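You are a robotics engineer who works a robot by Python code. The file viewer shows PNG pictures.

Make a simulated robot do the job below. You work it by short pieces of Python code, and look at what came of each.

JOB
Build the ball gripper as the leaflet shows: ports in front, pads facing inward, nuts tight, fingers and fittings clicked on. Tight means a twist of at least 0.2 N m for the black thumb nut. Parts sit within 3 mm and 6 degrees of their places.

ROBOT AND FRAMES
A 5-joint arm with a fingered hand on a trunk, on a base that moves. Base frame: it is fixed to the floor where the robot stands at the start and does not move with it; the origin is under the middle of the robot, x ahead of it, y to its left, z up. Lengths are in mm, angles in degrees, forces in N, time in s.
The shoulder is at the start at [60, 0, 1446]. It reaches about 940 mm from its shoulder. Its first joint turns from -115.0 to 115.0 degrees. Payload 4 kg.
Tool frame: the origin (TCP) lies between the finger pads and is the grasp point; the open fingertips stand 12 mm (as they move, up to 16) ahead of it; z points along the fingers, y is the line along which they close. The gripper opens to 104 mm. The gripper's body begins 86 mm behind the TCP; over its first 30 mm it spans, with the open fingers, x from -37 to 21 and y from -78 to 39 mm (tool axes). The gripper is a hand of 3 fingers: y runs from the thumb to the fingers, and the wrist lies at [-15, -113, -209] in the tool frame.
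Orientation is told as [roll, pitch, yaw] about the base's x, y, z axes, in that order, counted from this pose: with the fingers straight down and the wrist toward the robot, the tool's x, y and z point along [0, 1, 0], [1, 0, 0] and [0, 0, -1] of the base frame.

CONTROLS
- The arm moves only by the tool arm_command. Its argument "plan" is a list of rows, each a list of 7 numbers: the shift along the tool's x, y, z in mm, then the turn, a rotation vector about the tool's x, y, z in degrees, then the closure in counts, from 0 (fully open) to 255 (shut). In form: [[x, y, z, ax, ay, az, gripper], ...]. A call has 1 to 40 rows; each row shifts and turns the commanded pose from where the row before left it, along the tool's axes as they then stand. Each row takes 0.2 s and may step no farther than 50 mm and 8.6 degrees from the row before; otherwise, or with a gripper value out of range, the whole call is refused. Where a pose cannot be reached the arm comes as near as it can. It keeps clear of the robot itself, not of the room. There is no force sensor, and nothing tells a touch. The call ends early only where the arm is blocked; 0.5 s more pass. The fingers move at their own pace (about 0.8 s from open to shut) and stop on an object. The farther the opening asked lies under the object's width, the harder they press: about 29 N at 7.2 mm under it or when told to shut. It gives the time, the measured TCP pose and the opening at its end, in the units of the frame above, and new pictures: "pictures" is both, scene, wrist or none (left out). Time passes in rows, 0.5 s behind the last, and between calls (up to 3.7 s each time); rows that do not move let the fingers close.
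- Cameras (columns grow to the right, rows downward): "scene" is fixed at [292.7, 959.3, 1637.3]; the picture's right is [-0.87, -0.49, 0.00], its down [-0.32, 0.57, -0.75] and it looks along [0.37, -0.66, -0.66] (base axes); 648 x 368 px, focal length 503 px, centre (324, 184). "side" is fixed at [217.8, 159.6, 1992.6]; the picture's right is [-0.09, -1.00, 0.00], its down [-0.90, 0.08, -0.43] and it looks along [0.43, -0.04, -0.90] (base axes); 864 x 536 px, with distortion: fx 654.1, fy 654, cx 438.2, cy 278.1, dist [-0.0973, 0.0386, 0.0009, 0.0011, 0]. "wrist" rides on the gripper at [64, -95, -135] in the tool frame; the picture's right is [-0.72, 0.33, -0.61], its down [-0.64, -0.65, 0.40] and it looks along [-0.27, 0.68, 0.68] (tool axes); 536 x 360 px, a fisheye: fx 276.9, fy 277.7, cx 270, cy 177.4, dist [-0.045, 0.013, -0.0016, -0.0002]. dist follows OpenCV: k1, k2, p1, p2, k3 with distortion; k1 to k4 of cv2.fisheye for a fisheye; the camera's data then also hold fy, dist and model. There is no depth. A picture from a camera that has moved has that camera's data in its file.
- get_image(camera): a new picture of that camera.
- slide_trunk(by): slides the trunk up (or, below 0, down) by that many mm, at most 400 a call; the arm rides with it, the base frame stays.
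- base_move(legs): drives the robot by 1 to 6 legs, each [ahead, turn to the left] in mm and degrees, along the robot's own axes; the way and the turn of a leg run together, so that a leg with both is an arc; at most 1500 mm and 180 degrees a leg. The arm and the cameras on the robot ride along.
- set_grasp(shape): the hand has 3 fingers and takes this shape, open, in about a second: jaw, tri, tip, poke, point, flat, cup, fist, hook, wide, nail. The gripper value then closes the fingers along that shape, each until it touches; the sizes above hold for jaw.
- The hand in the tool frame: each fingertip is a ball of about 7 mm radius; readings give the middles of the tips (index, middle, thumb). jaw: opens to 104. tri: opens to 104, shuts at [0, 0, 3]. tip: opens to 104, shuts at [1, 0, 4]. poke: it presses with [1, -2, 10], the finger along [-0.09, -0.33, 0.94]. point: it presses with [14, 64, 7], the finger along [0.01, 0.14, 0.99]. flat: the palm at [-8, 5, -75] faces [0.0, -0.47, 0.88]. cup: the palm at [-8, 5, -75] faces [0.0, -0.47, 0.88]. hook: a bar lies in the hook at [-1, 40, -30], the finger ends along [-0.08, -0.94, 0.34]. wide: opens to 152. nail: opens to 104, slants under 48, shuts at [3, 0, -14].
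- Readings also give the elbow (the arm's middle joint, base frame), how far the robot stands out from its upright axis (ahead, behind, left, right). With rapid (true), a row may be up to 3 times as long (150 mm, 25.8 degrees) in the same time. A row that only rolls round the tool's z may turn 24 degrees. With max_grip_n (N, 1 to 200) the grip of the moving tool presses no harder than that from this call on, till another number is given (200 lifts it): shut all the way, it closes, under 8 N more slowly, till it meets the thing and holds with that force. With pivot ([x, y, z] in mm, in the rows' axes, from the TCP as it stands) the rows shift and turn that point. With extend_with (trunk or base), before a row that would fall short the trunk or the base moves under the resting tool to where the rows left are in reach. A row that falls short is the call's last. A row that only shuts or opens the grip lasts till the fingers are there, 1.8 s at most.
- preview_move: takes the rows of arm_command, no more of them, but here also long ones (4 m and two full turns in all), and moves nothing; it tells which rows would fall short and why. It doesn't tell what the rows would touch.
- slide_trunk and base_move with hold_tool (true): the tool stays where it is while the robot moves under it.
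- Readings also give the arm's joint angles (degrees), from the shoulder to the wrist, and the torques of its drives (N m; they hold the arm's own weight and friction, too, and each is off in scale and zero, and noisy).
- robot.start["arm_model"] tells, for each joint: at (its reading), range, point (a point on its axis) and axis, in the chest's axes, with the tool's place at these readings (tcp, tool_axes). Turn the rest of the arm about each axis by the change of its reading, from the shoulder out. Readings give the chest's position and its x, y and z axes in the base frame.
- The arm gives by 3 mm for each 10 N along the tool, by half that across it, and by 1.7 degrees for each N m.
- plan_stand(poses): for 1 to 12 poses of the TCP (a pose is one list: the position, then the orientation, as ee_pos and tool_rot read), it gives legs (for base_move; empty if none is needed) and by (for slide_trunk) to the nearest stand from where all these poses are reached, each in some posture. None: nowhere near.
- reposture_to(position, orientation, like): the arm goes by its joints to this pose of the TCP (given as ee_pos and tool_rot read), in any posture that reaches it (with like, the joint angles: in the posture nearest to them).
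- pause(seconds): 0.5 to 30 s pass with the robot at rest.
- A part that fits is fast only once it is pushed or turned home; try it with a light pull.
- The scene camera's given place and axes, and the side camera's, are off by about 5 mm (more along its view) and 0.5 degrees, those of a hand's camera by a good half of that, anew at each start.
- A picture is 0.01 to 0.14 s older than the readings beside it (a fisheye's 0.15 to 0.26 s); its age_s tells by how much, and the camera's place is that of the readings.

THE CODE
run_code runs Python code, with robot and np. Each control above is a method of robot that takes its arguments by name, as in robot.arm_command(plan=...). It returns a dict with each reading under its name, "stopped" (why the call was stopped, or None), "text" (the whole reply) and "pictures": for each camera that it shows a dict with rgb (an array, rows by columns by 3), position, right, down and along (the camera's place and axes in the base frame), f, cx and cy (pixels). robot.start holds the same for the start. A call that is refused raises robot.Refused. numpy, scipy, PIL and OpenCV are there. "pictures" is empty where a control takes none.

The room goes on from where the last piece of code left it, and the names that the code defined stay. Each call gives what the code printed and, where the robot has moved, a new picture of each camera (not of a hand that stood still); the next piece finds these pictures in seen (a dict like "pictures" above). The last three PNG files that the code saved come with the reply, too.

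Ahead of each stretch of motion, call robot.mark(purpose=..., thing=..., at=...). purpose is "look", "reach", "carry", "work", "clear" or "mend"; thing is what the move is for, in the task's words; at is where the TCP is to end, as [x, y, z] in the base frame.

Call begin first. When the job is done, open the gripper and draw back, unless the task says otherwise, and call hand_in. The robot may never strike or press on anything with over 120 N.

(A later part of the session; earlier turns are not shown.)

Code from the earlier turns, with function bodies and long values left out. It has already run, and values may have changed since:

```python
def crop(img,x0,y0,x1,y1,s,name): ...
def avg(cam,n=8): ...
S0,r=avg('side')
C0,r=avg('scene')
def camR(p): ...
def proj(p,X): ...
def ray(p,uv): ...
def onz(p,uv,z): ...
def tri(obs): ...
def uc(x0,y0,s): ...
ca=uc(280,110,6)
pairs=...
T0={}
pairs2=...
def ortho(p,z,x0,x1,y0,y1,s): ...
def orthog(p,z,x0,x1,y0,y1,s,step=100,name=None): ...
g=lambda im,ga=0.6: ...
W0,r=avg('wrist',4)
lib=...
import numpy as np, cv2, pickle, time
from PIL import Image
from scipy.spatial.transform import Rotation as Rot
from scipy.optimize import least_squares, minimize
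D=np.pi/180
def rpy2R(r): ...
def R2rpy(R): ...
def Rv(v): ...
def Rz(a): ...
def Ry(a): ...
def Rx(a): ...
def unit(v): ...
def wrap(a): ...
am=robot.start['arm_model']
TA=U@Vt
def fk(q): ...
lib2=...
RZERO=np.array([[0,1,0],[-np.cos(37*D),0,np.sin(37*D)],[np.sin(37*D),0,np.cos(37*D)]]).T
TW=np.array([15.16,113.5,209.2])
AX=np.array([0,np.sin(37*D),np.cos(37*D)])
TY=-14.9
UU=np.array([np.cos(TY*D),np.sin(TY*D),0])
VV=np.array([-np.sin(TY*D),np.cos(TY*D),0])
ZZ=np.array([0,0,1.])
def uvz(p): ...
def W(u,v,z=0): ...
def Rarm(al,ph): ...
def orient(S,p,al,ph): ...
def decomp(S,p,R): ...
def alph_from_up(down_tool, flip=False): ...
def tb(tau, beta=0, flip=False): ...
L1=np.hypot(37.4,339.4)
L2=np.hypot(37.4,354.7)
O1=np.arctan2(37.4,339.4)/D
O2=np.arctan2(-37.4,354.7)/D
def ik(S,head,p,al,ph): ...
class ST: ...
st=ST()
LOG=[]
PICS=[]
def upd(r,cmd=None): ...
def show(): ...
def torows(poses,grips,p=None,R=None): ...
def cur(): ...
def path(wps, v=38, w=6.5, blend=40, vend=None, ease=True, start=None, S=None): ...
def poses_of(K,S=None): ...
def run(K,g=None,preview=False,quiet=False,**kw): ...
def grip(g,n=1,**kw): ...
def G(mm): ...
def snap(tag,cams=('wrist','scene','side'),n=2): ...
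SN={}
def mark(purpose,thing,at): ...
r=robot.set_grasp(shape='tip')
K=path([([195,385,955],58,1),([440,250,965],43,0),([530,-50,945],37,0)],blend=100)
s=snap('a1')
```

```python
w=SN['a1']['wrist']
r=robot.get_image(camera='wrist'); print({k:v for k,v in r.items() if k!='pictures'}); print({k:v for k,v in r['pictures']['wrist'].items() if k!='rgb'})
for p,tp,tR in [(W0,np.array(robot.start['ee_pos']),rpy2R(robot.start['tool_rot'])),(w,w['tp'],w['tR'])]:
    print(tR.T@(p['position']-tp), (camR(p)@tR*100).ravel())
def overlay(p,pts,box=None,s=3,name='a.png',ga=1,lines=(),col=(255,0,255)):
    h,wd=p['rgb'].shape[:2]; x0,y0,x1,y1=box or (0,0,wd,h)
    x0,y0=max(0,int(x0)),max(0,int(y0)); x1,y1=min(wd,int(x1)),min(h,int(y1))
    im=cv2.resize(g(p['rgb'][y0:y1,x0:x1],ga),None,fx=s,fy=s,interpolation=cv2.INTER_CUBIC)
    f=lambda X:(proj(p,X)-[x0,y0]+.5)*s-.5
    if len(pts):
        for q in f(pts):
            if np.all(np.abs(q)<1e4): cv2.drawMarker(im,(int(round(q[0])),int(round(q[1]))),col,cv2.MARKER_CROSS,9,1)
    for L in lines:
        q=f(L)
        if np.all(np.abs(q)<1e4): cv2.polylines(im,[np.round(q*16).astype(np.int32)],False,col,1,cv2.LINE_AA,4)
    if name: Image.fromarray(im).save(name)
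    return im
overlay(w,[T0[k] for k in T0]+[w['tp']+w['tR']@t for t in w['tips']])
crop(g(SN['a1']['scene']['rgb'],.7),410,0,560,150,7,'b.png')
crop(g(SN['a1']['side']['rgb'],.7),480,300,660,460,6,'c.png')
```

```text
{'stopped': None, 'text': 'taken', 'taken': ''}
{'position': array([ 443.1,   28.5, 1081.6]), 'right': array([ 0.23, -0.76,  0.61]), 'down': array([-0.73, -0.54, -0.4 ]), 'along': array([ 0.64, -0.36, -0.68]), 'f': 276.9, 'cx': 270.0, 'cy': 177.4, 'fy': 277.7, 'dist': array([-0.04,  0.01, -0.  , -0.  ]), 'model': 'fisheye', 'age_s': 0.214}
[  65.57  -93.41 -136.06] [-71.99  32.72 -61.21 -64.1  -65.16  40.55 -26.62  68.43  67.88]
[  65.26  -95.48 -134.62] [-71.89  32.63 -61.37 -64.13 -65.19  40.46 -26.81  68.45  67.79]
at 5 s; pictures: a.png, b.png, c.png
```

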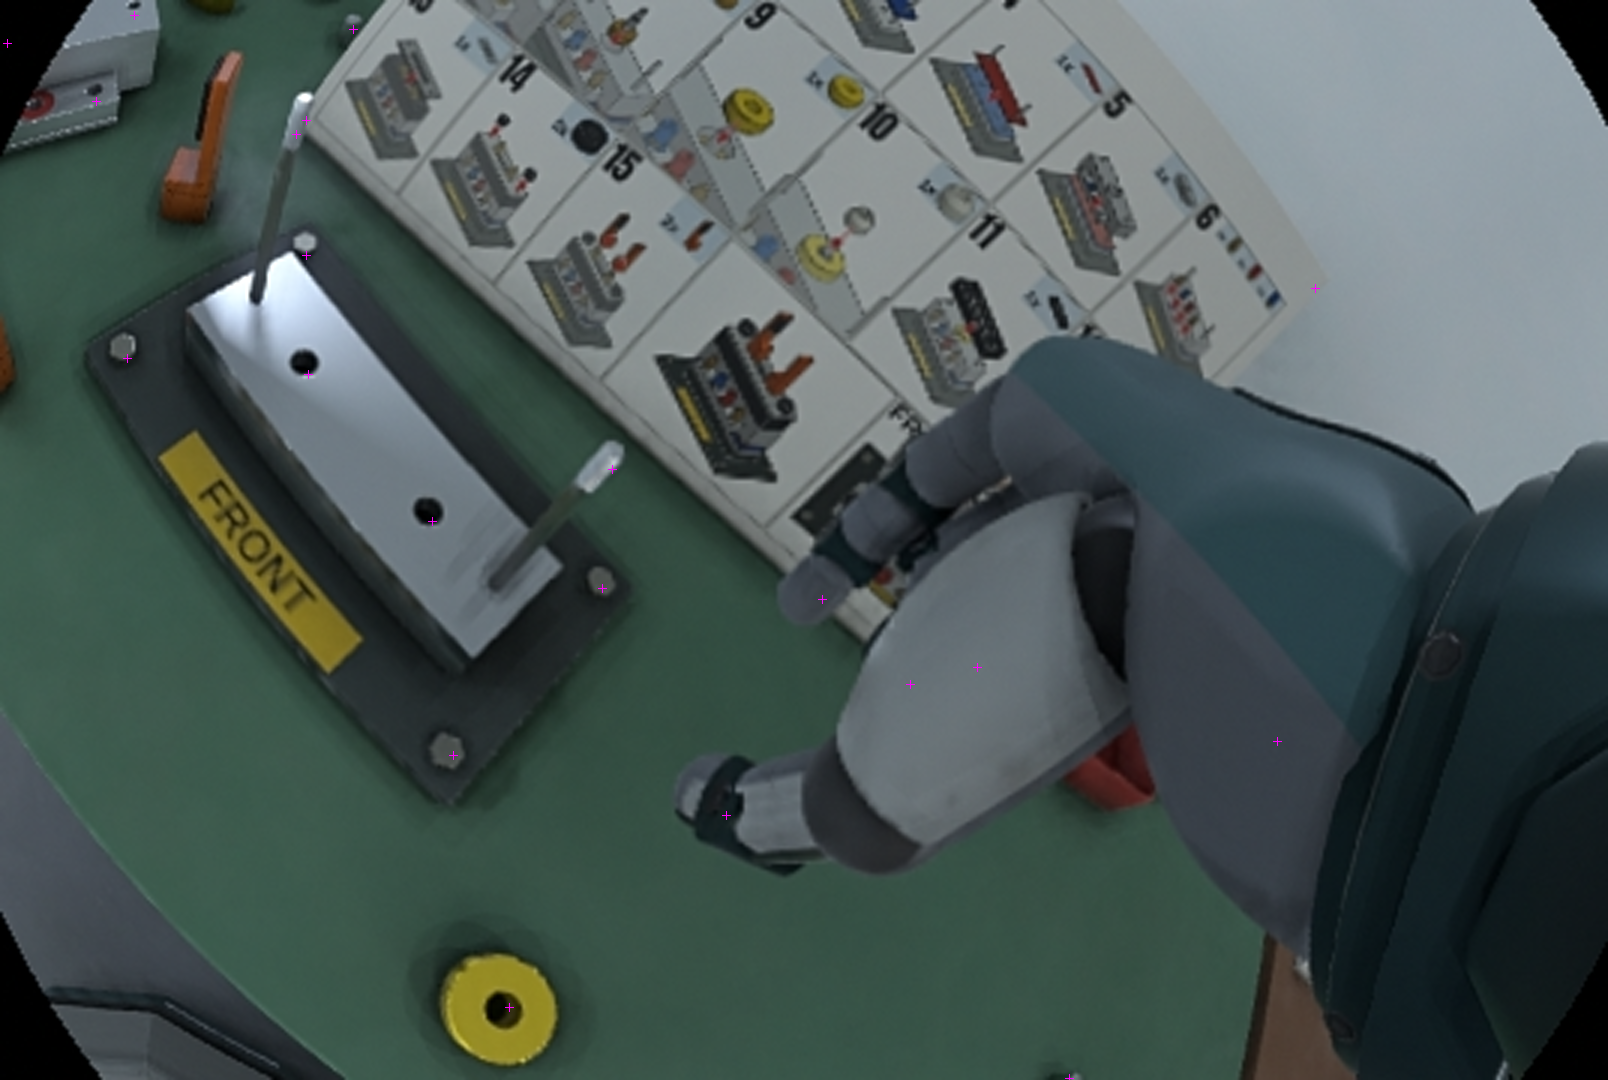

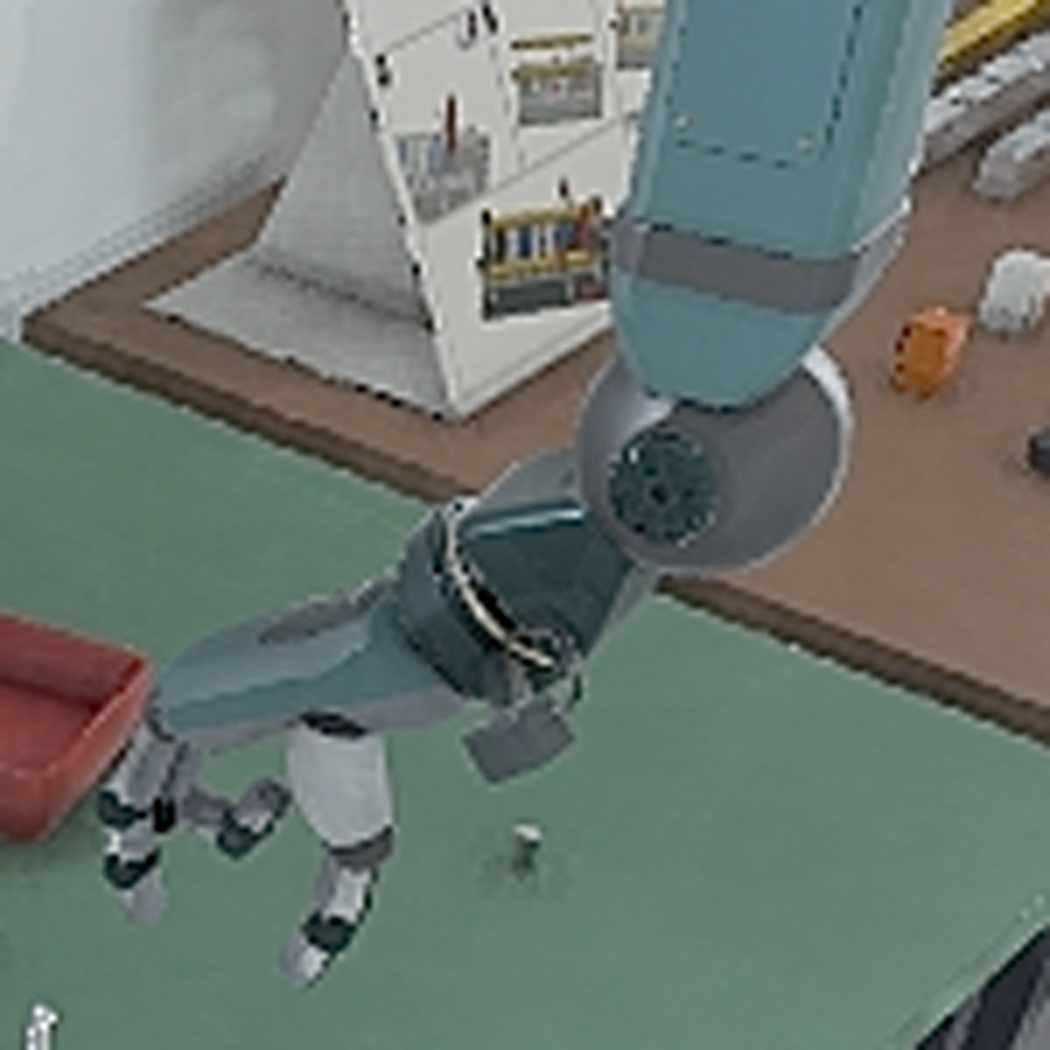

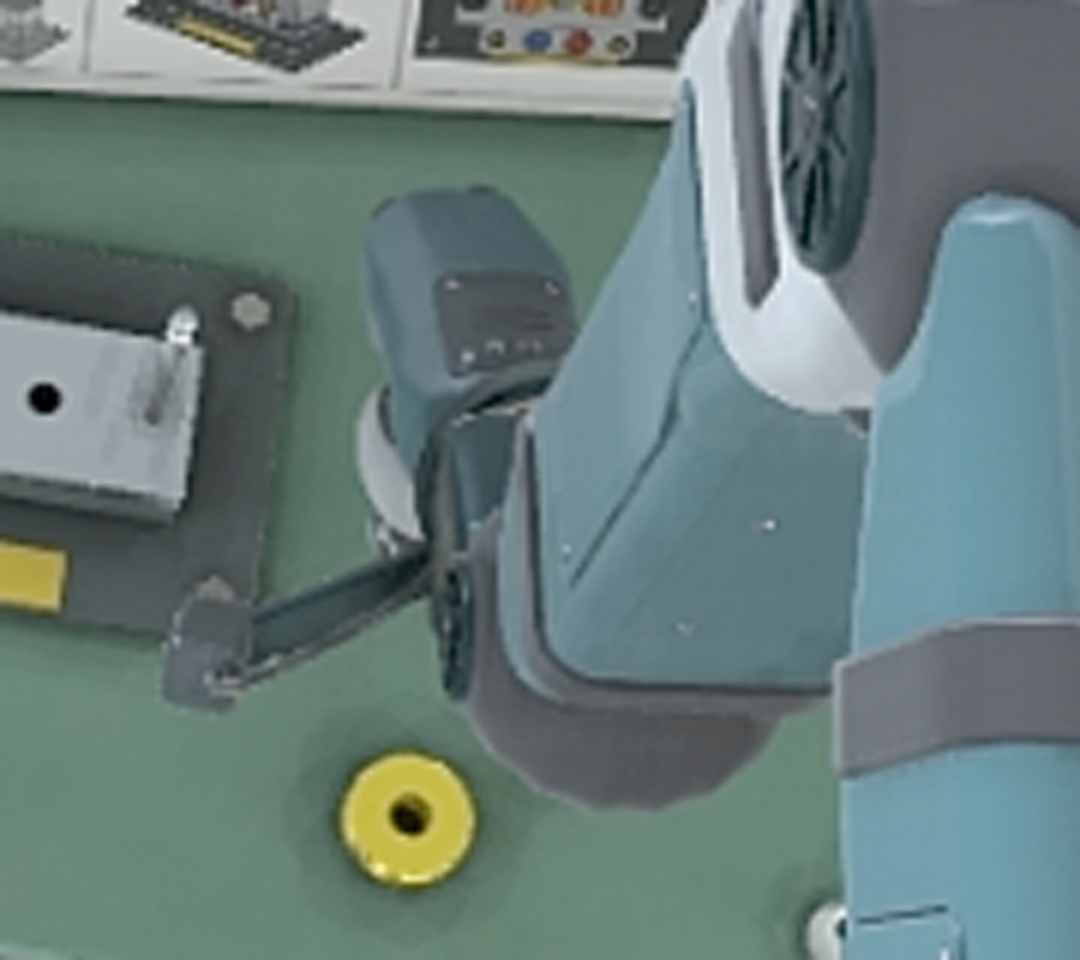

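```python
print(onz(S0,(706,399.5),812),onz(C0,ca(1232,54),812))
d2=np.array([486,-366,812.])
K=path([([515,-250,900],37,0),(d2+[0,0,55],37,0)],blend=60)
run(K,g=np.linspace(st.g,G(38),len(K)))
s=snap('a2')
overlay(s['wrist'],[T0[k] for k in T0]+[st.p+st.R@t for t in st.tips]);
```

```text
[ 486.81 -366.52  812.  ] [ 484.17 -353.79  812.  ]
t 8.1 stop=None p [ 487.2 -366.8  866.4] uvz [ 565.13 -229.19  866.4 ] err(uvz) [ 1.37 -0.46 -0.6 ] erot [0.18 0.13 0.01] gap 39.5
   al,ph,psi,off [ 36.8    0.04 -42.22   0.09] S [  58.74   14.91 1445.9 ] head 0.0 q [ 42.2  88.9  79.5 -25.2  -0.1] tq [  0.08 -18.69  -3.11  -0.69   0.04] tips [[0.7, 26.0, 4.6], [-8.8, -4.1, -48.3], [-0.1, -27.2, 3.5]]
at 8 s; pictures: scene, wrist, side, a.png
```

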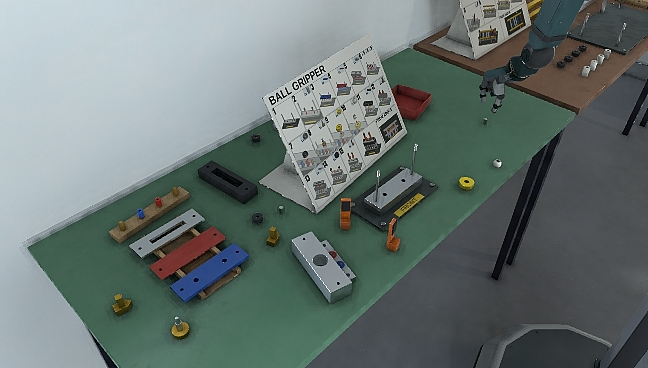

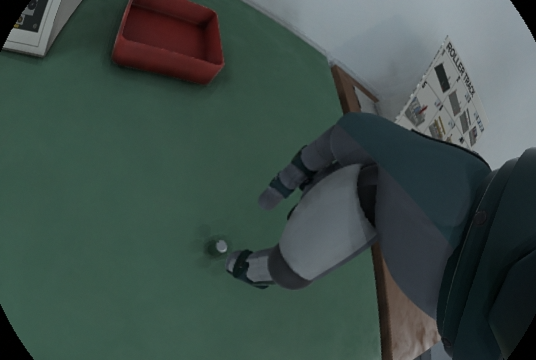

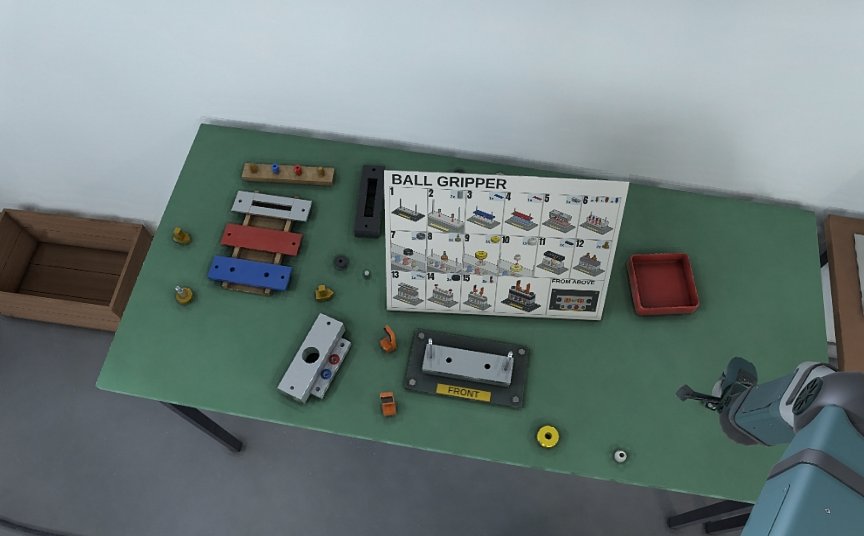

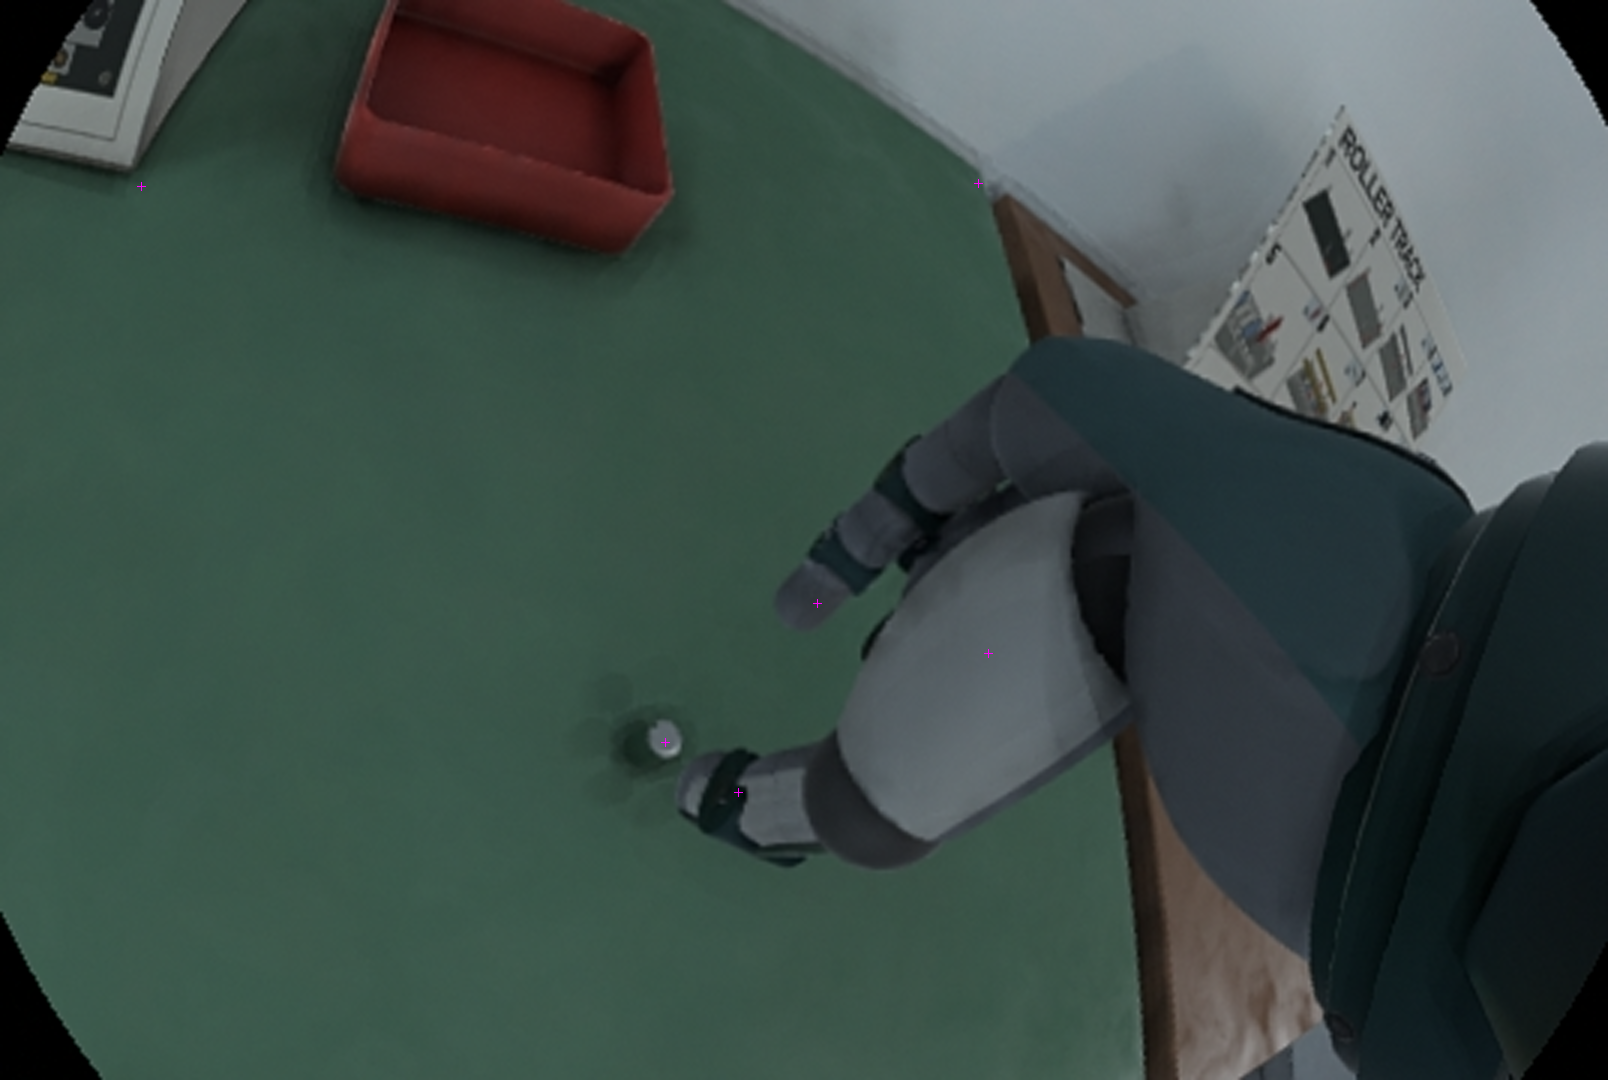

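```python
lib3=r'''
from scipy.ndimage import map_coordinates, gaussian_filter
def gray(p): 
    if '_g' not in p: p['_g']=p['rgb'].astype(np.float32).mean(2)
    return p['_g']
def blob(p,uv,r,dark=True,chan=None,it=4):
    I=gray(p) if chan is None else p['rgb'].astype(np.float32)@np.array(chan,np.float32)
    if not dark: I=-I
    uv=np.array(uv,float); t=np.arange(-r-1,r+1.01,.25); X,Y=np.meshgrid(t,t); rr=np.hypot(X,Y)
    for i in range(it):
        v=map_coordinates(I,[Y+uv[1],X+uv[0]],order=1,mode='nearest')
        bg=np.median(v[(rr>r-.5)&(rr<r+.7)]); lo=np.percentile(v[rr<r*.7],5)
        w=np.clip(((bg-v)/(bg-lo+1e-6)-.3)/.4,0,1)*(rr<r)
        if w.sum()==0: break
        uv=uv+[(w*X).sum()/w.sum(),(w*Y).sum()/w.sum()]
    return uv
def tiles(items,h=10,s=12,name='a.png',cols=6,ga=.7):
    T=[]
    for it in items:
        p,uv,lab=it[:3]; c=np.round(uv).astype(int)
        im=cv2.copyMakeBorder(p['rgb'],h+40,h+40,h+40,h+40,cv2.BORDER_CONSTANT)[c[1]+40:c[1]+40+2*h+1,c[0]+40:c[0]+40+2*h+1]
        im=cv2.resize(g(im,ga),None,fx=s,fy=s,interpolation=cv2.INTER_CUBIC)
        f=lambda q:(np.array(q)-c+h+.5)*s-.5
        q=f(uv); cv2.drawMarker(im,(int(round(q[0])),int(round(q[1]))),(255,0,255),cv2.MARKER_CROSS,9,1)
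        for L in (it[3] if len(it)>3 else []):
            cv2.polylines(im,[np.round(f(L)*16).astype(np.int32)],False,(255,0,255),1,cv2.LINE_AA,4)
        cv2.putText(im,lab,(3,14),0,.5,(255,255,0),1); T.append(im)
    while len(T)%cols: T.append(np.zeros_like(T[0]))
    Image.fromarray(np.vstack([np.hstack(T[i:i+cols]) for i in range(0,len(T),cols)])).save(name)
def circ(c,r,n=48,axis=(0,0,1)):
    a=unit(axis); e1=unit(np.cross(a,[0.123,0.9,0.2])); e2=np.cross(a,e1); t=np.linspace(0,2*np.pi,n+1)
    return np.array(c)+r*(np.outer(np.cos(t),e1)+np.outer(np.sin(t),e2))
def sph(p,c,r): return circ(c,r,axis=np.array(c)-p['position'])
'''
exec(lib3); open('lib3.py','w').write(lib3)
w1=SN['a1']['wrist']; w2=SN['a2']['wrist']; f3=uc(0,0,3)
OBS=[]  # (pic, name, uv, sigma)
holes=['blueL','blueR','blueDL','blueDR','redL','redR','covL','covR','houF','houN','bodyF','bodyN','p1','p4','fxDL','fxDR','yel']
it=[]
for k,(a,b) in pairs.items():
    if k in holes:
        rr=4.2 if k in('blueDL','blueDR','fxDL','fxDR') else (5 if k=='yel' else 3.2)
        a=blob(S0,a,rr); b=blob(C0,b,rr); sg=.2
    elif k.startswith('bolt') or k.startswith('dow'):
        sg=.4
    else: sg=.6
    if k.startswith('stud'): continue
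    OBS+=[(S0,k,a,sg),(C0,k,b,sg)]; it+=[(S0,a,k),(C0,b,k)]
for k,(a,b) in pairs2.items():
    if k.startswith('leaf'): OBS+=[(S0,k,a,.7),(C0,k,b,.7)]
tiles(it,h=7,s=9,cols=12)
it=[]
for k,uv,rr in [('fxDL',(304,362),7.5),('fxDR',(428,511),7.5),('yel',(503,1010),9),('p1',(95,90),4),('boltFL',(122,346),0),('boltBL',(305,241),0),('boltBR',(600,580),0),('boltFR',(447,749),0),('dow1',(353,22),0),('leafTR',(1330,280),-1)]:
    uv=f3(*uv)
    if rr>0: uv=blob(w1,uv,rr)
    elif k.startswith('bolt'): uv=blob(w1,uv,7.5,dark=False)
    OBS.append((w1,k,uv,.2 if rr>0 else (.6 if rr==0 else 1.5))); it.append((w1,uv,k))
uv=blob(w2,f3(665,738),8,dark=False); OBS.append((w2,'dow2',uv,.25)); it.append((w2,uv,'dow2'))
OBS.append((w2,'leafBR',f3(131,167),1.5))
for w in (w1,w2):
    for j in (0,2): it.append((w,proj(w,w['tp']+w['tR']@w['tips'][j])[0],'tip',[proj(w,sph(w,w['tp']+w['tR']@w['tips'][j],7))]))
for t in ('a1','a2'):
    c=SN[t]['scene']
    for j in (0,2): it.append((c,proj(c,c['tp']+c['tR']@c['tips'][j])[0],'tip',[proj(c,sph(c,c['tp']+c['tR']@c['tips'][j],7))]))
tiles(it,h=18,s=8,cols=5,name='b.png')
```

```text
at 8 s; pictures: a.png, b.png
```

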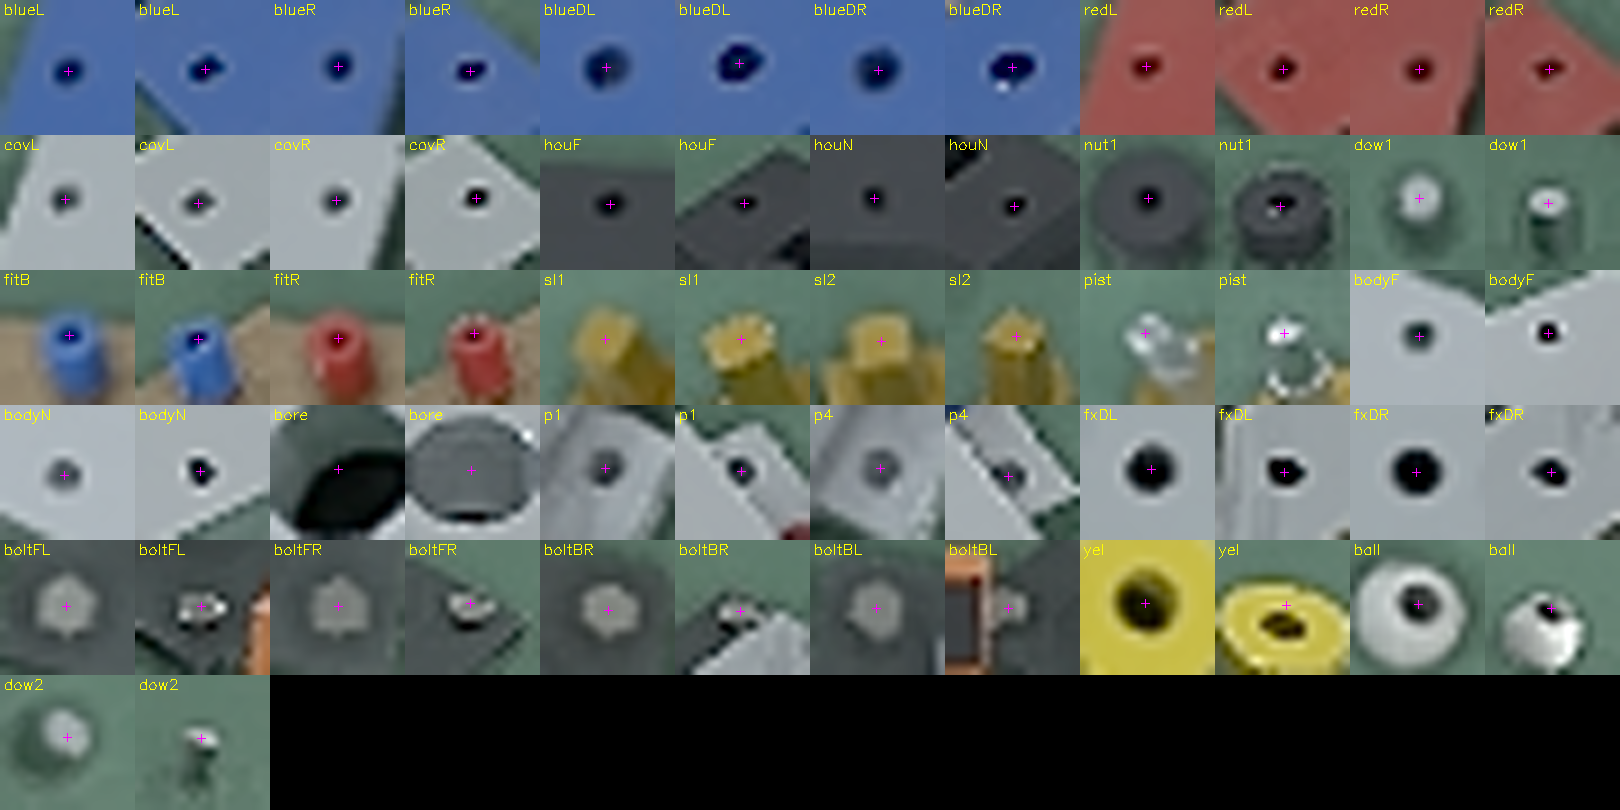

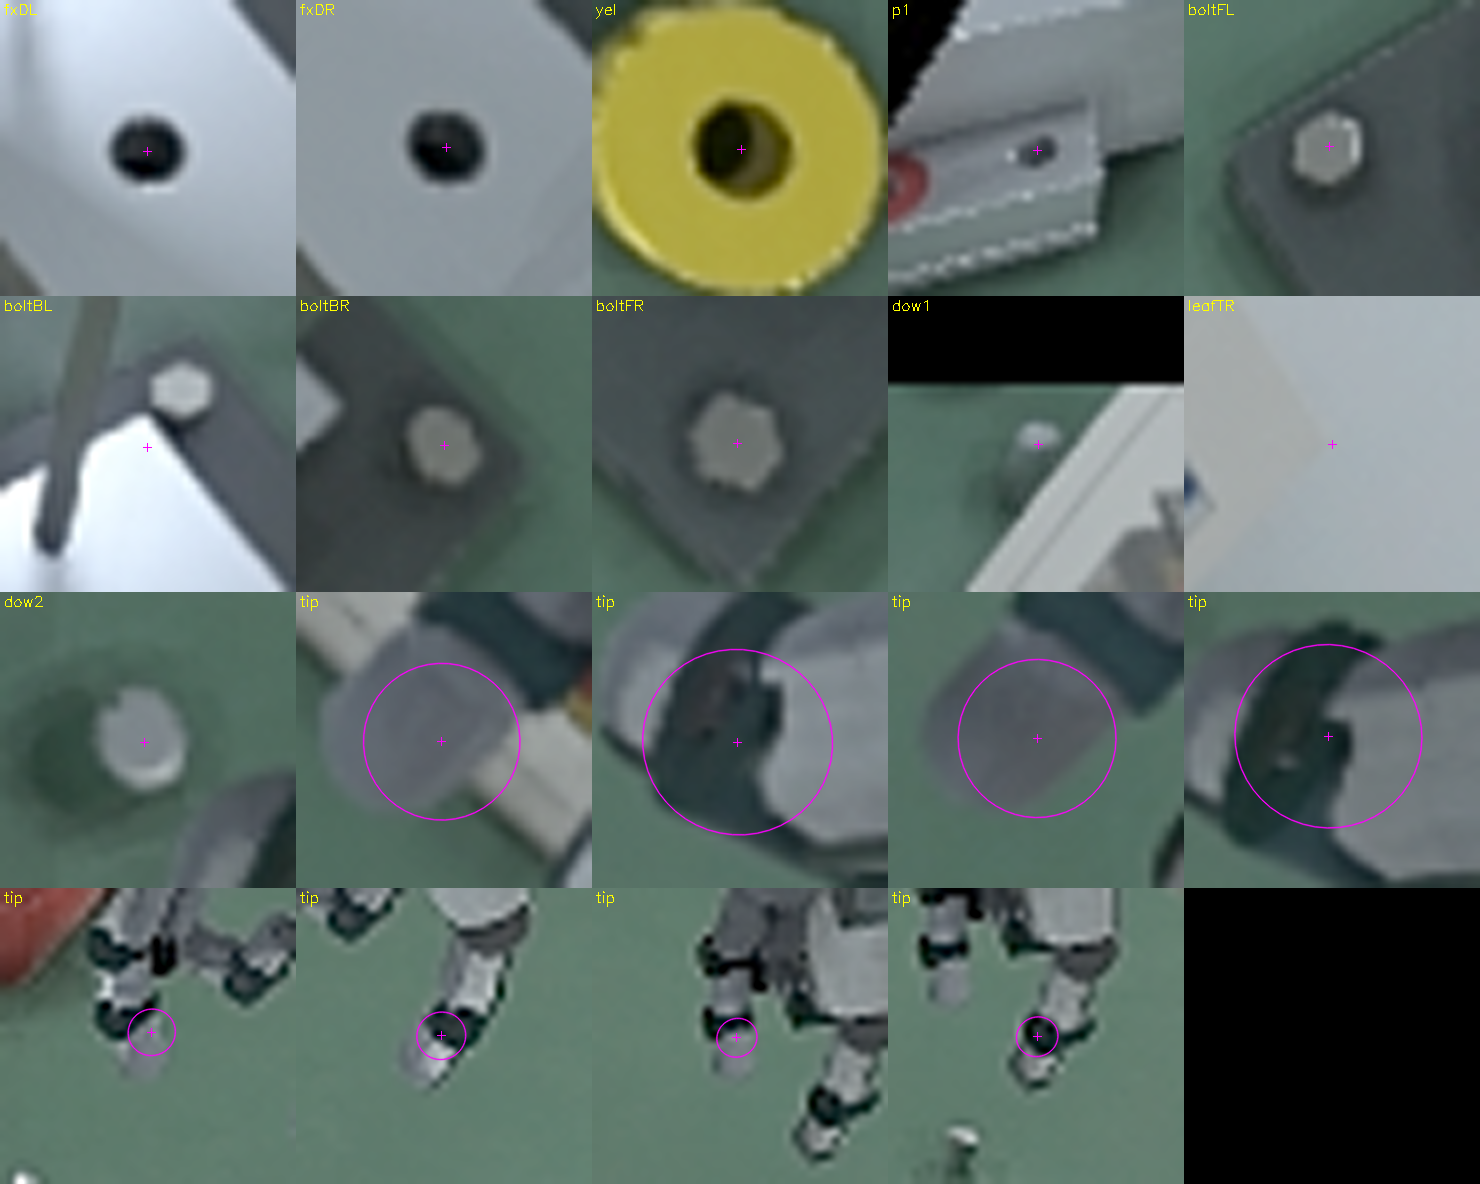

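```python
def setobs(p,k,uv,sg):
    global OBS
    OBS=[o for o in OBS if not(o[0] is p and o[1]==k)]
    if uv is not None: OBS.append((p,k,np.array(uv,float),sg))
setobs(C0,'yel',blob(C0,ca(1120,429),3.5),.25); setobs(w1,'boltBL',f3(305,241),.5); setobs(w1,'dow1',f3(353,22)+[0,-1.1],.5)
setobs(S0,'dow2',[705.9,399.0],.35)
setobs(S0,'tabBL',[201.5,123.5],1); setobs(C0,'tabBL',[27,247],1.5)
C0['cam']='scene'; S0['cam']='side'
TIPOBS=[]
def tipuv(p,j): return proj(p,p['tp']+p['tR']@p['tips'][j])[0]
TIPOBS+=[(w1,0,tipuv(w1,0)+[-4.6,-0.6],1.5),(w2,0,tipuv(w2,0)+[-4.2,-1.2],1.5),(w1,2,tipuv(w1,2)+[-6,-5],2.5),(w2,2,tipuv(w2,2)+[-8,-1],2.5)]
c1=SN['a1']['scene'];c2=SN['a2']['scene']
TIPOBS+=[(c1,0,tipuv(c1,0)+[-1,3.3],.7),(c1,2,tipuv(c1,2)+[-2,3.6],.7),(c2,0,tipuv(c2,0)+[-.3,2.8],.7),(c2,2,tipuv(c2,2)+[-.4,3.5],.7)]
ZG=[['blueL','blueR','blueDL','blueDR'],['redL','redR'],['covL','covR'],['houF','houN'],['bodyF','bodyN','bore'],['p1','p4'],['fxDL','fxDR'],['boltFL','boltFR','boltBL','boltBR'],['dow1','dow2'],['sl1','sl2'],['leafTL','leafTR'],['leafBL','leafBR'],['fitB','fitR']]
lib4=r'''
MT0=np.array([65.0,-94.7,-135.2]); _m=np.array([[-71.94,32.67,-61.29],[-64.11,-65.17,40.5],[-26.72,68.44,67.83]])/100; _U,_,_V=np.linalg.svd(_m); MR0=_U@_V
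CAL=dict(scene=np.zeros(6),side=np.zeros(6),wrist=np.zeros(6))
def toolpose(p,d=None):
    d=p.get('d',np.zeros(6)) if d is None else d
    return p['tp']+d[:3], Rv(d[3:]*D)@p['tR']
def cam(p,cal=None,d=None):
    cal=CAL if cal is None else cal; c=cal[p['cam']]; q=dict(p)
    if p['cam']=='wrist':
        tp,tR=toolpose(p,d); q['position']=tp+tR@(MT0+c[:3]); R=MR0@Rv(c[3:]*D).T@tR.T
        q['tp'],q['tR']=tp,tR
    else:
        q['position']=p['position']+c[:3]; R=camR(p)@Rv(c[3:]*D).T
    q['right'],q['down'],q['along']=R; q['_R']=R
    return q
def camR(p):
    if '_R' in p: return p['_R']
    R=np.array([p['right'],p['down'],p['along']],float)
    U,_,Vt=np.linalg.svd(R); return U@Vt
PT={}
def BA(sp=.6,sr=.12,verbose=True,extra=None):
    from scipy.sparse import lil_matrix
    names=sorted({o[1] for o in OBS}); pics=[]
    for o in OBS+TIPOBS:
        if not any(o[0] is q for q in pics): pics.append(o[0])
    wp=[p for p in pics if p['cam']=='wrist']; wi={id(p):i for i,p in enumerate(wp)}
    for k in names:
        if k not in PT:
            ob=[(cam(o[0]),o[2]) for o in OBS if o[1]==k]
            PT[k]=tri(ob)[0] if len(ob)>1 else onz(ob[0][0],ob[0][1],810)
    ni={k:i for i,k in enumerate(names)}
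    x0=np.r_[CAL['scene'],CAL['side'],CAL['wrist'],np.concatenate([p.get('d',np.zeros(6)) for p in wp]),np.concatenate([PT[k] for k in names])]
    n0=18+6*len(wp)
    grp=[]
    for p in pics:
        ob=[o for o in OBS if o[0] is p]; tb_=[o for o in TIPOBS if o[0] is p]
        grp.append((p,np.array([ni[o[1]] for o in ob],int),np.array([o[2] for o in ob+tb_]),np.array([o[3] for o in ob+tb_]),[o[1] for o in tb_],[o[1] for o in ob]+['tip%d'%o[1] for o in tb_]))
    P0=np.array([PT[k] for k in names])
    def res(x,rep=False):
        cal=dict(scene=x[:6],side=x[6:12],wrist=x[12:18]); X=x[n0:].reshape(-1,3); out=[]
        for p,ii,uv,sg,tj,lab in grp:
            d=x[18+6*wi[id(p)]:24+6*wi[id(p)]] if p['cam']=='wrist' else None
            q=cam(p,cal,d); Y=X[ii]
            if tj: Y=np.vstack([Y,[q['tp']+q['tR']@p['tips'][j] for j in tj]])
            e=proj(q,Y)-uv; out.append((e/sg[:,None]).ravel())
            if rep:
                bad=[(l,ee.round(1).tolist()) for l,ee,s_ in zip(lab,e,sg) if np.abs(ee).max()>2*s_]
                if bad or verbose>1: print(p['cam'],p.get('tag'),'rms %.2f'%np.sqrt((e**2).mean()),bad,d if d is not None else '')
        out+=[x[:12]/np.array([7,7,7,.5,.5,.5]*2),x[12:18]/np.array([3,3,3,.35,.35,.35]),x[18:n0]/np.array([sp]*3+[sr]*3)[np.arange(n0-18)%6]]
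        for G_ in ZG:
            z=np.array([X[ni[k],2] for k in G_ if k in ni])
            if len(z)>1: out.append((z-z.mean())/.05)
        out.append(((X-P0)/100).ravel())
        if extra: out.append(np.array(extra(lambda k:X[ni[k]]),float))
        return np.concatenate(out)
    s=least_squares(res,x0,loss='soft_l1',f_scale=2,max_nfev=15); x=s.x
    CAL['scene'],CAL['side'],CAL['wrist']=x[:6],x[6:12],x[12:18]
    for p in wp: p['d']=x[18+6*wi[id(p)]:24+6*wi[id(p)]]
    cov=np.linalg.inv(s.jac.T@s.jac); sd=np.sqrt(np.diag(cov))
    for k in names: PT[k]=x[n0+3*ni[k]:n0+3*ni[k]+3]; PSD[k]=sd[n0+3*ni[k]:n0+3*ni[k]+3]
    if verbose:
        res(x,True); print('cost',s.cost,len(s.fun)-len(x)); print(CAL); print('sd wrist',sd[12:18])
PSD={}
'''
exec(lib4); open('lib4.py','w').write(lib4)
BA(verbose=2)
for k in PT: print(k,PT[k],uvz(PT[k]),PSD[k])
```

```text
side None rms 0.36 [('p1', [-0.8, 0.0]), ('fxDL', [-0.8, -0.2]), ('fxDR', [-0.7, -0.2]), ('boltBL', [-0.8, 0.1]), ('dow2', [1.3, -0.8])] 
scene None rms 0.32 [('leafTR', [0.9, -1.5]), ('yel', [0.5, 0.6])] 
wrist a1 rms 1.60 [('yel', [-0.3, -0.5]), ('tip0', [3.9, 0.3])] [ 0.45  0.11 -0.57 -0.04 -0.07  0.01]
wrist a2 rms 2.93 [('tip0', [2.2, 3.8])] [-0.2   0.18 -0.17 -0.02  0.05  0.03]
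scene a1 rms 2.36 [('tip0', [1.6, -2.4]), ('tip2', [2.6, -2.7])] 
scene a2 rms 1.68 [('tip0', [1.0, -1.8]), ('tip2', [1.0, -2.5])] 
cost 540.6403251132299 215
{'scene': array([-0.11,  0.25,  0.06, -0.1 ,  0.03,  0.13]), 'side': array([ 0.18,  0.11, -0.19,  0.03,  0.05, -0.05]), 'wrist': array([-0.13,  0.11,  0.75,  0.26, -0.43, -0.24])}
sd wrist [1.29 1.52 1.71 0.27 0.24 0.22]
ball [ 402.72 -188.59  803.23] [437.67 -78.69 803.23] [1.41 2.5  4.12]
blueDL [835.82 523.8  817.57] [673.03 721.11 817.57] [3.42 2.64 2.8 ]
blueDR [817.74 453.68 817.6 ] [673.59 648.69 817.6 ] [3.19 2.42 2.8 ]
blueL [844.79 556.59 817.58] [673.26 755.1  817.58] [3.53 2.76 2.8 ]
blueR [808.93 420.9  817.6 ] [673.51 614.75 817.6 ] [3.08 2.32 2.8 ]
bodyF [696.68 328.23 829.45] [588.85 496.33 829.45] [2.52 1.94 2.61]
bodyN [574.91 398.13 829.45] [453.21 532.57 829.45] [2.36 2.01 2.61]
boltBL [664.5  155.   806.25] [602.31 320.65 806.25] [2.16 1.73 2.48]
boltBR [615.36 -34.5  806.24] [603.54 124.88 806.24] [1.72 1.71 2.48]
boltFL [573.34 179.01 806.27] [508.04 320.42 806.27] [1.92 1.65 2.48]
boltFR [523.55 -10.13 806.25] [508.55 124.84 806.25] [1.47 1.53 2.48]
bore [635.53 363.4  829.44] [520.72 514.59 829.44] [2.57 2.14 2.61]
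covL [999.65 515.6  815.81] [833.46 755.31 815.81] [4.02 2.87 2.98]
covR [963.99 379.84 815.85] [833.91 614.94 815.85] [3.58 2.5  2.98]
dow1 [805.18 253.78 812.34] [712.85 452.29 812.34] [2.83 2.1  2.89]
dow2 [ 489.56 -372.71  803.02] [ 568.94 -234.3   803.02] [1.1  2.66 3.53]
fitB [1070.18  439.1   832.86] [921.29 699.51 832.86] [4.43 2.97 3.43]
fitR [1062.32  389.5   832.86] [926.45 649.57 832.86] [4.28 2.88 3.43]
fxDL [603.59 107.65 828.02] [555.62 259.23 828.02] [1.78 1.48 2.33]
fxDR [585.02  37.31 828.05] [555.76 186.48 828.05] [1.61 1.44 2.33]
houF [1048.43  225.88  821.45] [955.1  487.87 821.45] [3.68 2.5  2.86]
houN [908.95 248.05 821.45] [814.6  473.43 821.45] [3.1  2.19 2.86]
leafBL [729.02 217.27 796.39] [648.64 397.41 796.39] [2.75 2.19 3.03]
leafBR [ 668.09 -201.43  798.02] [697.42 -22.87 798.02] [1.98 2.21 2.9 ]
leafTL [ 875.71  194.46 1059.55] [ 796.26  413.1  1059.55] [3.12 2.34 2.55]
leafTR [ 815.59 -221.96 1059.63] [ 845.24   -4.78 1059.63] [2.58 2.71 2.55]
nut1 [839.56 304.55 807.7 ] [733.01 510.19 807.7 ] [3.31 2.37 3.58]
p1 [657.37 307.42 810.68] [556.21 466.11 810.68] [2.38 1.93 2.59]
p4 [574.79 354.19 810.43] [464.39 490.08 810.43] [2.28 1.89 2.59]
pist [791.05 623.71 845.17] [604.08 806.15 845.17] [3.71 3.   3.46]
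redL [922.11 536.04 811.96] [753.27 755.12 811.96] [3.77 2.8  2.91]
redR [886.93 400.17 811.98] [754.21 614.77 811.98] [3.33 2.4  2.91]
sl1 [927.   638.44 835.12] [731.67 855.34 835.12] [4.24 3.24 3.23]
sl2 [770.5  339.57 834.69] [657.27 526.27 834.69] [2.98 2.28 3.23]
tabBL [1238.32  624.13  795.21] [1036.2   921.56  795.21] [7.2  4.11 6.33]
yel [449.14 -60.99 805.65] [449.72  56.55 805.65] [1.29 1.6  3.03]
at 8 s; pictures: none, as the robot has not moved
```

```python
lib5=r'''
class Sol: pass
def gn(res,x0,it=8,c=2.,h=1e-3):
    x=np.array(x0,float)
    for k in range(it):
        f=res(x); J=np.stack([(res(x+h*e)-f)/h for e in np.eye(len(x))],1)
        for j in range(6):
            ff=f if j==0 else f+J@dx
            w=(1+(ff/c)**2)**-.25
            dx=np.linalg.lstsq(J*w[:,None],-f*w,rcond=None)[0]
        x=x+dx
        if np.abs(dx).max()<.01: break
    s=Sol(); s.x=x; s.fun=res(x); s.jac=J*w[:,None]; s.cost=.5*((s.fun*w)**2).sum(); return s
'''
exec(lib5)
lib4=lib4.replace("least_squares(res,x0,loss='soft_l1',f_scale=2,max_nfev=15)","gn(res,x0)")
exec(lib4); open('lib4.py','w').write(lib5+lib4)
BA(verbose=2)
for k in PT: print(k,PT[k],uvz(PT[k]),PSD[k])
```

```text
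side None rms 0.08 [] 
scene None rms 0.16 [] 
wrist a1 rms 0.58 [] [ 0.23 -0.17  0.2  -0.02 -0.    0.03]
wrist a2 rms 0.88 [] [-0.05  0.15 -0.15  0.    0.01 -0.  ]
scene a1 rms 0.48 [] 
scene a2 rms 0.50 [] 
cost 11.390479213951393 215
{'scene': array([-4.49,  0.15, -0.05, -0.38, -0.06,  0.18]), 'side': array([-0.8 , -2.07,  0.5 , -0.01,  0.05,  0.04]), 'wrist': array([-3.03, -1.16, -0.17,  0.03, -0.35, -0.24])}
sd wrist [1.03 1.23 1.34 0.24 0.19 0.19]
ball [ 400.81 -187.57  814.98] [435.56 -78.2  814.98] [1.21 2.05 3.12]
blueDL [832.18 520.77 822.03] [670.29 717.24 822.03] [2.77 2.38 2.03]
blueDR [814.09 450.8  822.03] [670.8  644.97 822.03] [2.57 2.17 2.03]
blueL [841.06 553.52 822.03] [670.45 751.17 822.03] [2.86 2.48 2.03]
blueR [805.34 418.07 822.03] [670.76 611.1  822.03] [2.48 2.08 2.03]
bodyF [693.3  325.55 834.95] [586.28 492.87 834.95] [2.02 1.73 1.84]
bodyN [571.81 395.07 834.95] [451.   528.82 834.95] [1.9  1.77 1.84]
boltBL [661.76 151.16 811.55] [600.64 316.24 811.55] [1.69 1.48 1.76]
boltBR [612.03 -36.44 811.55] [600.82 122.16 811.55] [1.31 1.41 1.76]
boltFL [570.88 174.81 811.55] [506.74 315.73 811.55] [1.51 1.41 1.76]
boltFR [521.   -12.47 811.55] [506.69 121.91 811.55] [1.12 1.27 1.76]
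bore [632.38 360.46 834.95] [518.43 510.95 834.95] [2.11 1.93 1.84]
covL [995.68 512.87 820.36] [830.33 751.65 820.36] [3.28 2.59 2.23]
covR [960.15 377.36 820.36] [830.83 611.56 820.36] [2.9  2.24 2.23]
dow1 [802.94 250.23 815.89] [711.6  448.28 815.89] [2.27 1.82 2.  ]
dow2 [ 485.68 -367.32  815.89] [ 563.8  -230.08  815.89] [0.8  1.77 2.  ]
fitB [1066.23  436.73  837.39] [918.08 696.21 837.39] [3.71 2.69 2.78]
fitR [1058.39  387.24  837.39] [923.23 646.36 837.39] [3.6  2.6  2.78]
fxDL [600.79 104.01 832.91] [553.84 254.99 832.91] [1.36 1.27 1.62]
fxDR [582.24  34.31 832.92] [553.84 182.87 832.92] [1.2  1.21 1.62]
houF [1043.96  224.19  827.61] [951.22 485.09 827.61] [2.98 2.18 2.14]
houN [905.01 245.97 827.61] [811.33 470.41 827.61] [2.47 1.93 2.14]
leafBL [724.57 215.57 803.49] [644.78 394.63 803.49] [2.26 2.01 2.26]
leafBR [ 665.51 -203.85  803.49] [695.55 -25.87 803.49] [1.68 1.87 2.26]
leafTL [ 873.28  192.52 1063.71] [ 794.41  410.59 1063.71] [2.57 2.08 2.  ]
leafTR [ 813.95 -223.15 1063.71] [ 843.96   -6.35 1063.71] [2.1  2.29 2.  ]
nut1 [835.79 302.17 813.68] [729.99 506.91 813.68] [2.78 2.15 3.02]
p1 [655.06 303.34 814.24] [555.04 461.58 814.24] [1.89 1.66 1.83]
p4 [571.82 351.18 814.24] [462.3  486.41 814.24] [1.82 1.68 1.83]
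pist [787.57 620.53 848.53] [601.53 802.18 848.53] [3.11 2.71 2.85]
redL [918.24 533.12 816.49] [750.29 751.3  816.49] [3.06 2.53 2.15]
redR [883.18 397.52 816.49] [751.27 611.25 816.49] [2.68 2.16 2.15]
sl1 [923.98 635.46 839.29] [729.51 851.68 839.29] [3.52 2.92 2.5 ]
sl2 [766.56 337.13 839.28] [654.09 522.9  839.28] [2.45 2.07 2.5 ]
tabBL [1234.42  621.71  797.94] [1033.05  918.22  797.94] [6.52 3.81 5.9 ]
yel [447.73 -61.67 814.91] [448.53  55.53 814.91] [0.94 1.23 1.91]
at 8 s; pictures: none, as the robot has not moved
```

```python
tgt=PT['dow2'].copy()
R,_=orient(st.S,tgt,37,0)
goal=tgt+[0,0,-4]-R@np.array([0.4,0,4.0])
off=st.p-st.cp
K=path([(goal-off*.6,37,0)],v=16)
print(K)
run(K,g=G(32))
s=snap('a3',n=3)
w=cam(s['wrist']); c=cam(s['scene'])
def cyl(top,r,h): return [circ(top,r),circ(np.array(top)-[0,0,h],r)]
def tipl(p,js=(0,2)): return [sph(p,p['tp']+p['tR']@p['tips'][j],7) for j in js]
def ov(p,X,lines=(),h=45,s=9,name='a.png',pts=(),ga=.7):
    q=proj(p,X)[0]; return overlay(p,pts,(q[0]-h,q[1]-h,q[0]+h,q[1]+h),s,name,ga,lines)
def duo(ims,name='a.png'):
    H=max(i.shape[0] for i in ims)
    Image.fromarray(np.hstack([cv2.copyMakeBorder(i,0,H-i.shape[0],0,4,cv2.BORDER_CONSTANT) for i in ims])).save(name)
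duo([ov(w,tgt,cyl(tgt,5,16)+tipl(w),name=None),ov(c,tgt,tipl(c),h=20,s=18,name=None,pts=[tgt])])
```

```text
[[ 485.82 -366.16  859.88   37.      0.01]
 [ 485.45 -366.48  845.63   37.      0.  ]
 [ 485.07 -366.81  830.94   37.      0.  ]
 [ 484.82 -367.03  821.15   37.      0.  ]
 [ 484.69 -367.13  816.25   37.      0.  ]]
t 9.6 stop=None p [ 483.  -367.2  817.3] uvz [ 561.18 -230.66  817.3 ] err(uvz) [-1.62 -0.5   1.05] erot [-0.09  0.27  0.28] gap 29.4
   al,ph,psi,off [ 36.8   -0.46 -42.53   0.1 ] S [  58.69   15.1  1445.9 ] head 0.0 q [ 42.5  97.7  69.4 -23.9  -0.3] tq [ -0.06 -17.85  -3.78  -0.6    0.02] tips [[-0.2, 22.9, 4.3], [-9.1, -4.3, -47.6], [-0.2, -23.6, 3.3]]
at 10 s; pictures: scene, wrist, side, a.png
```

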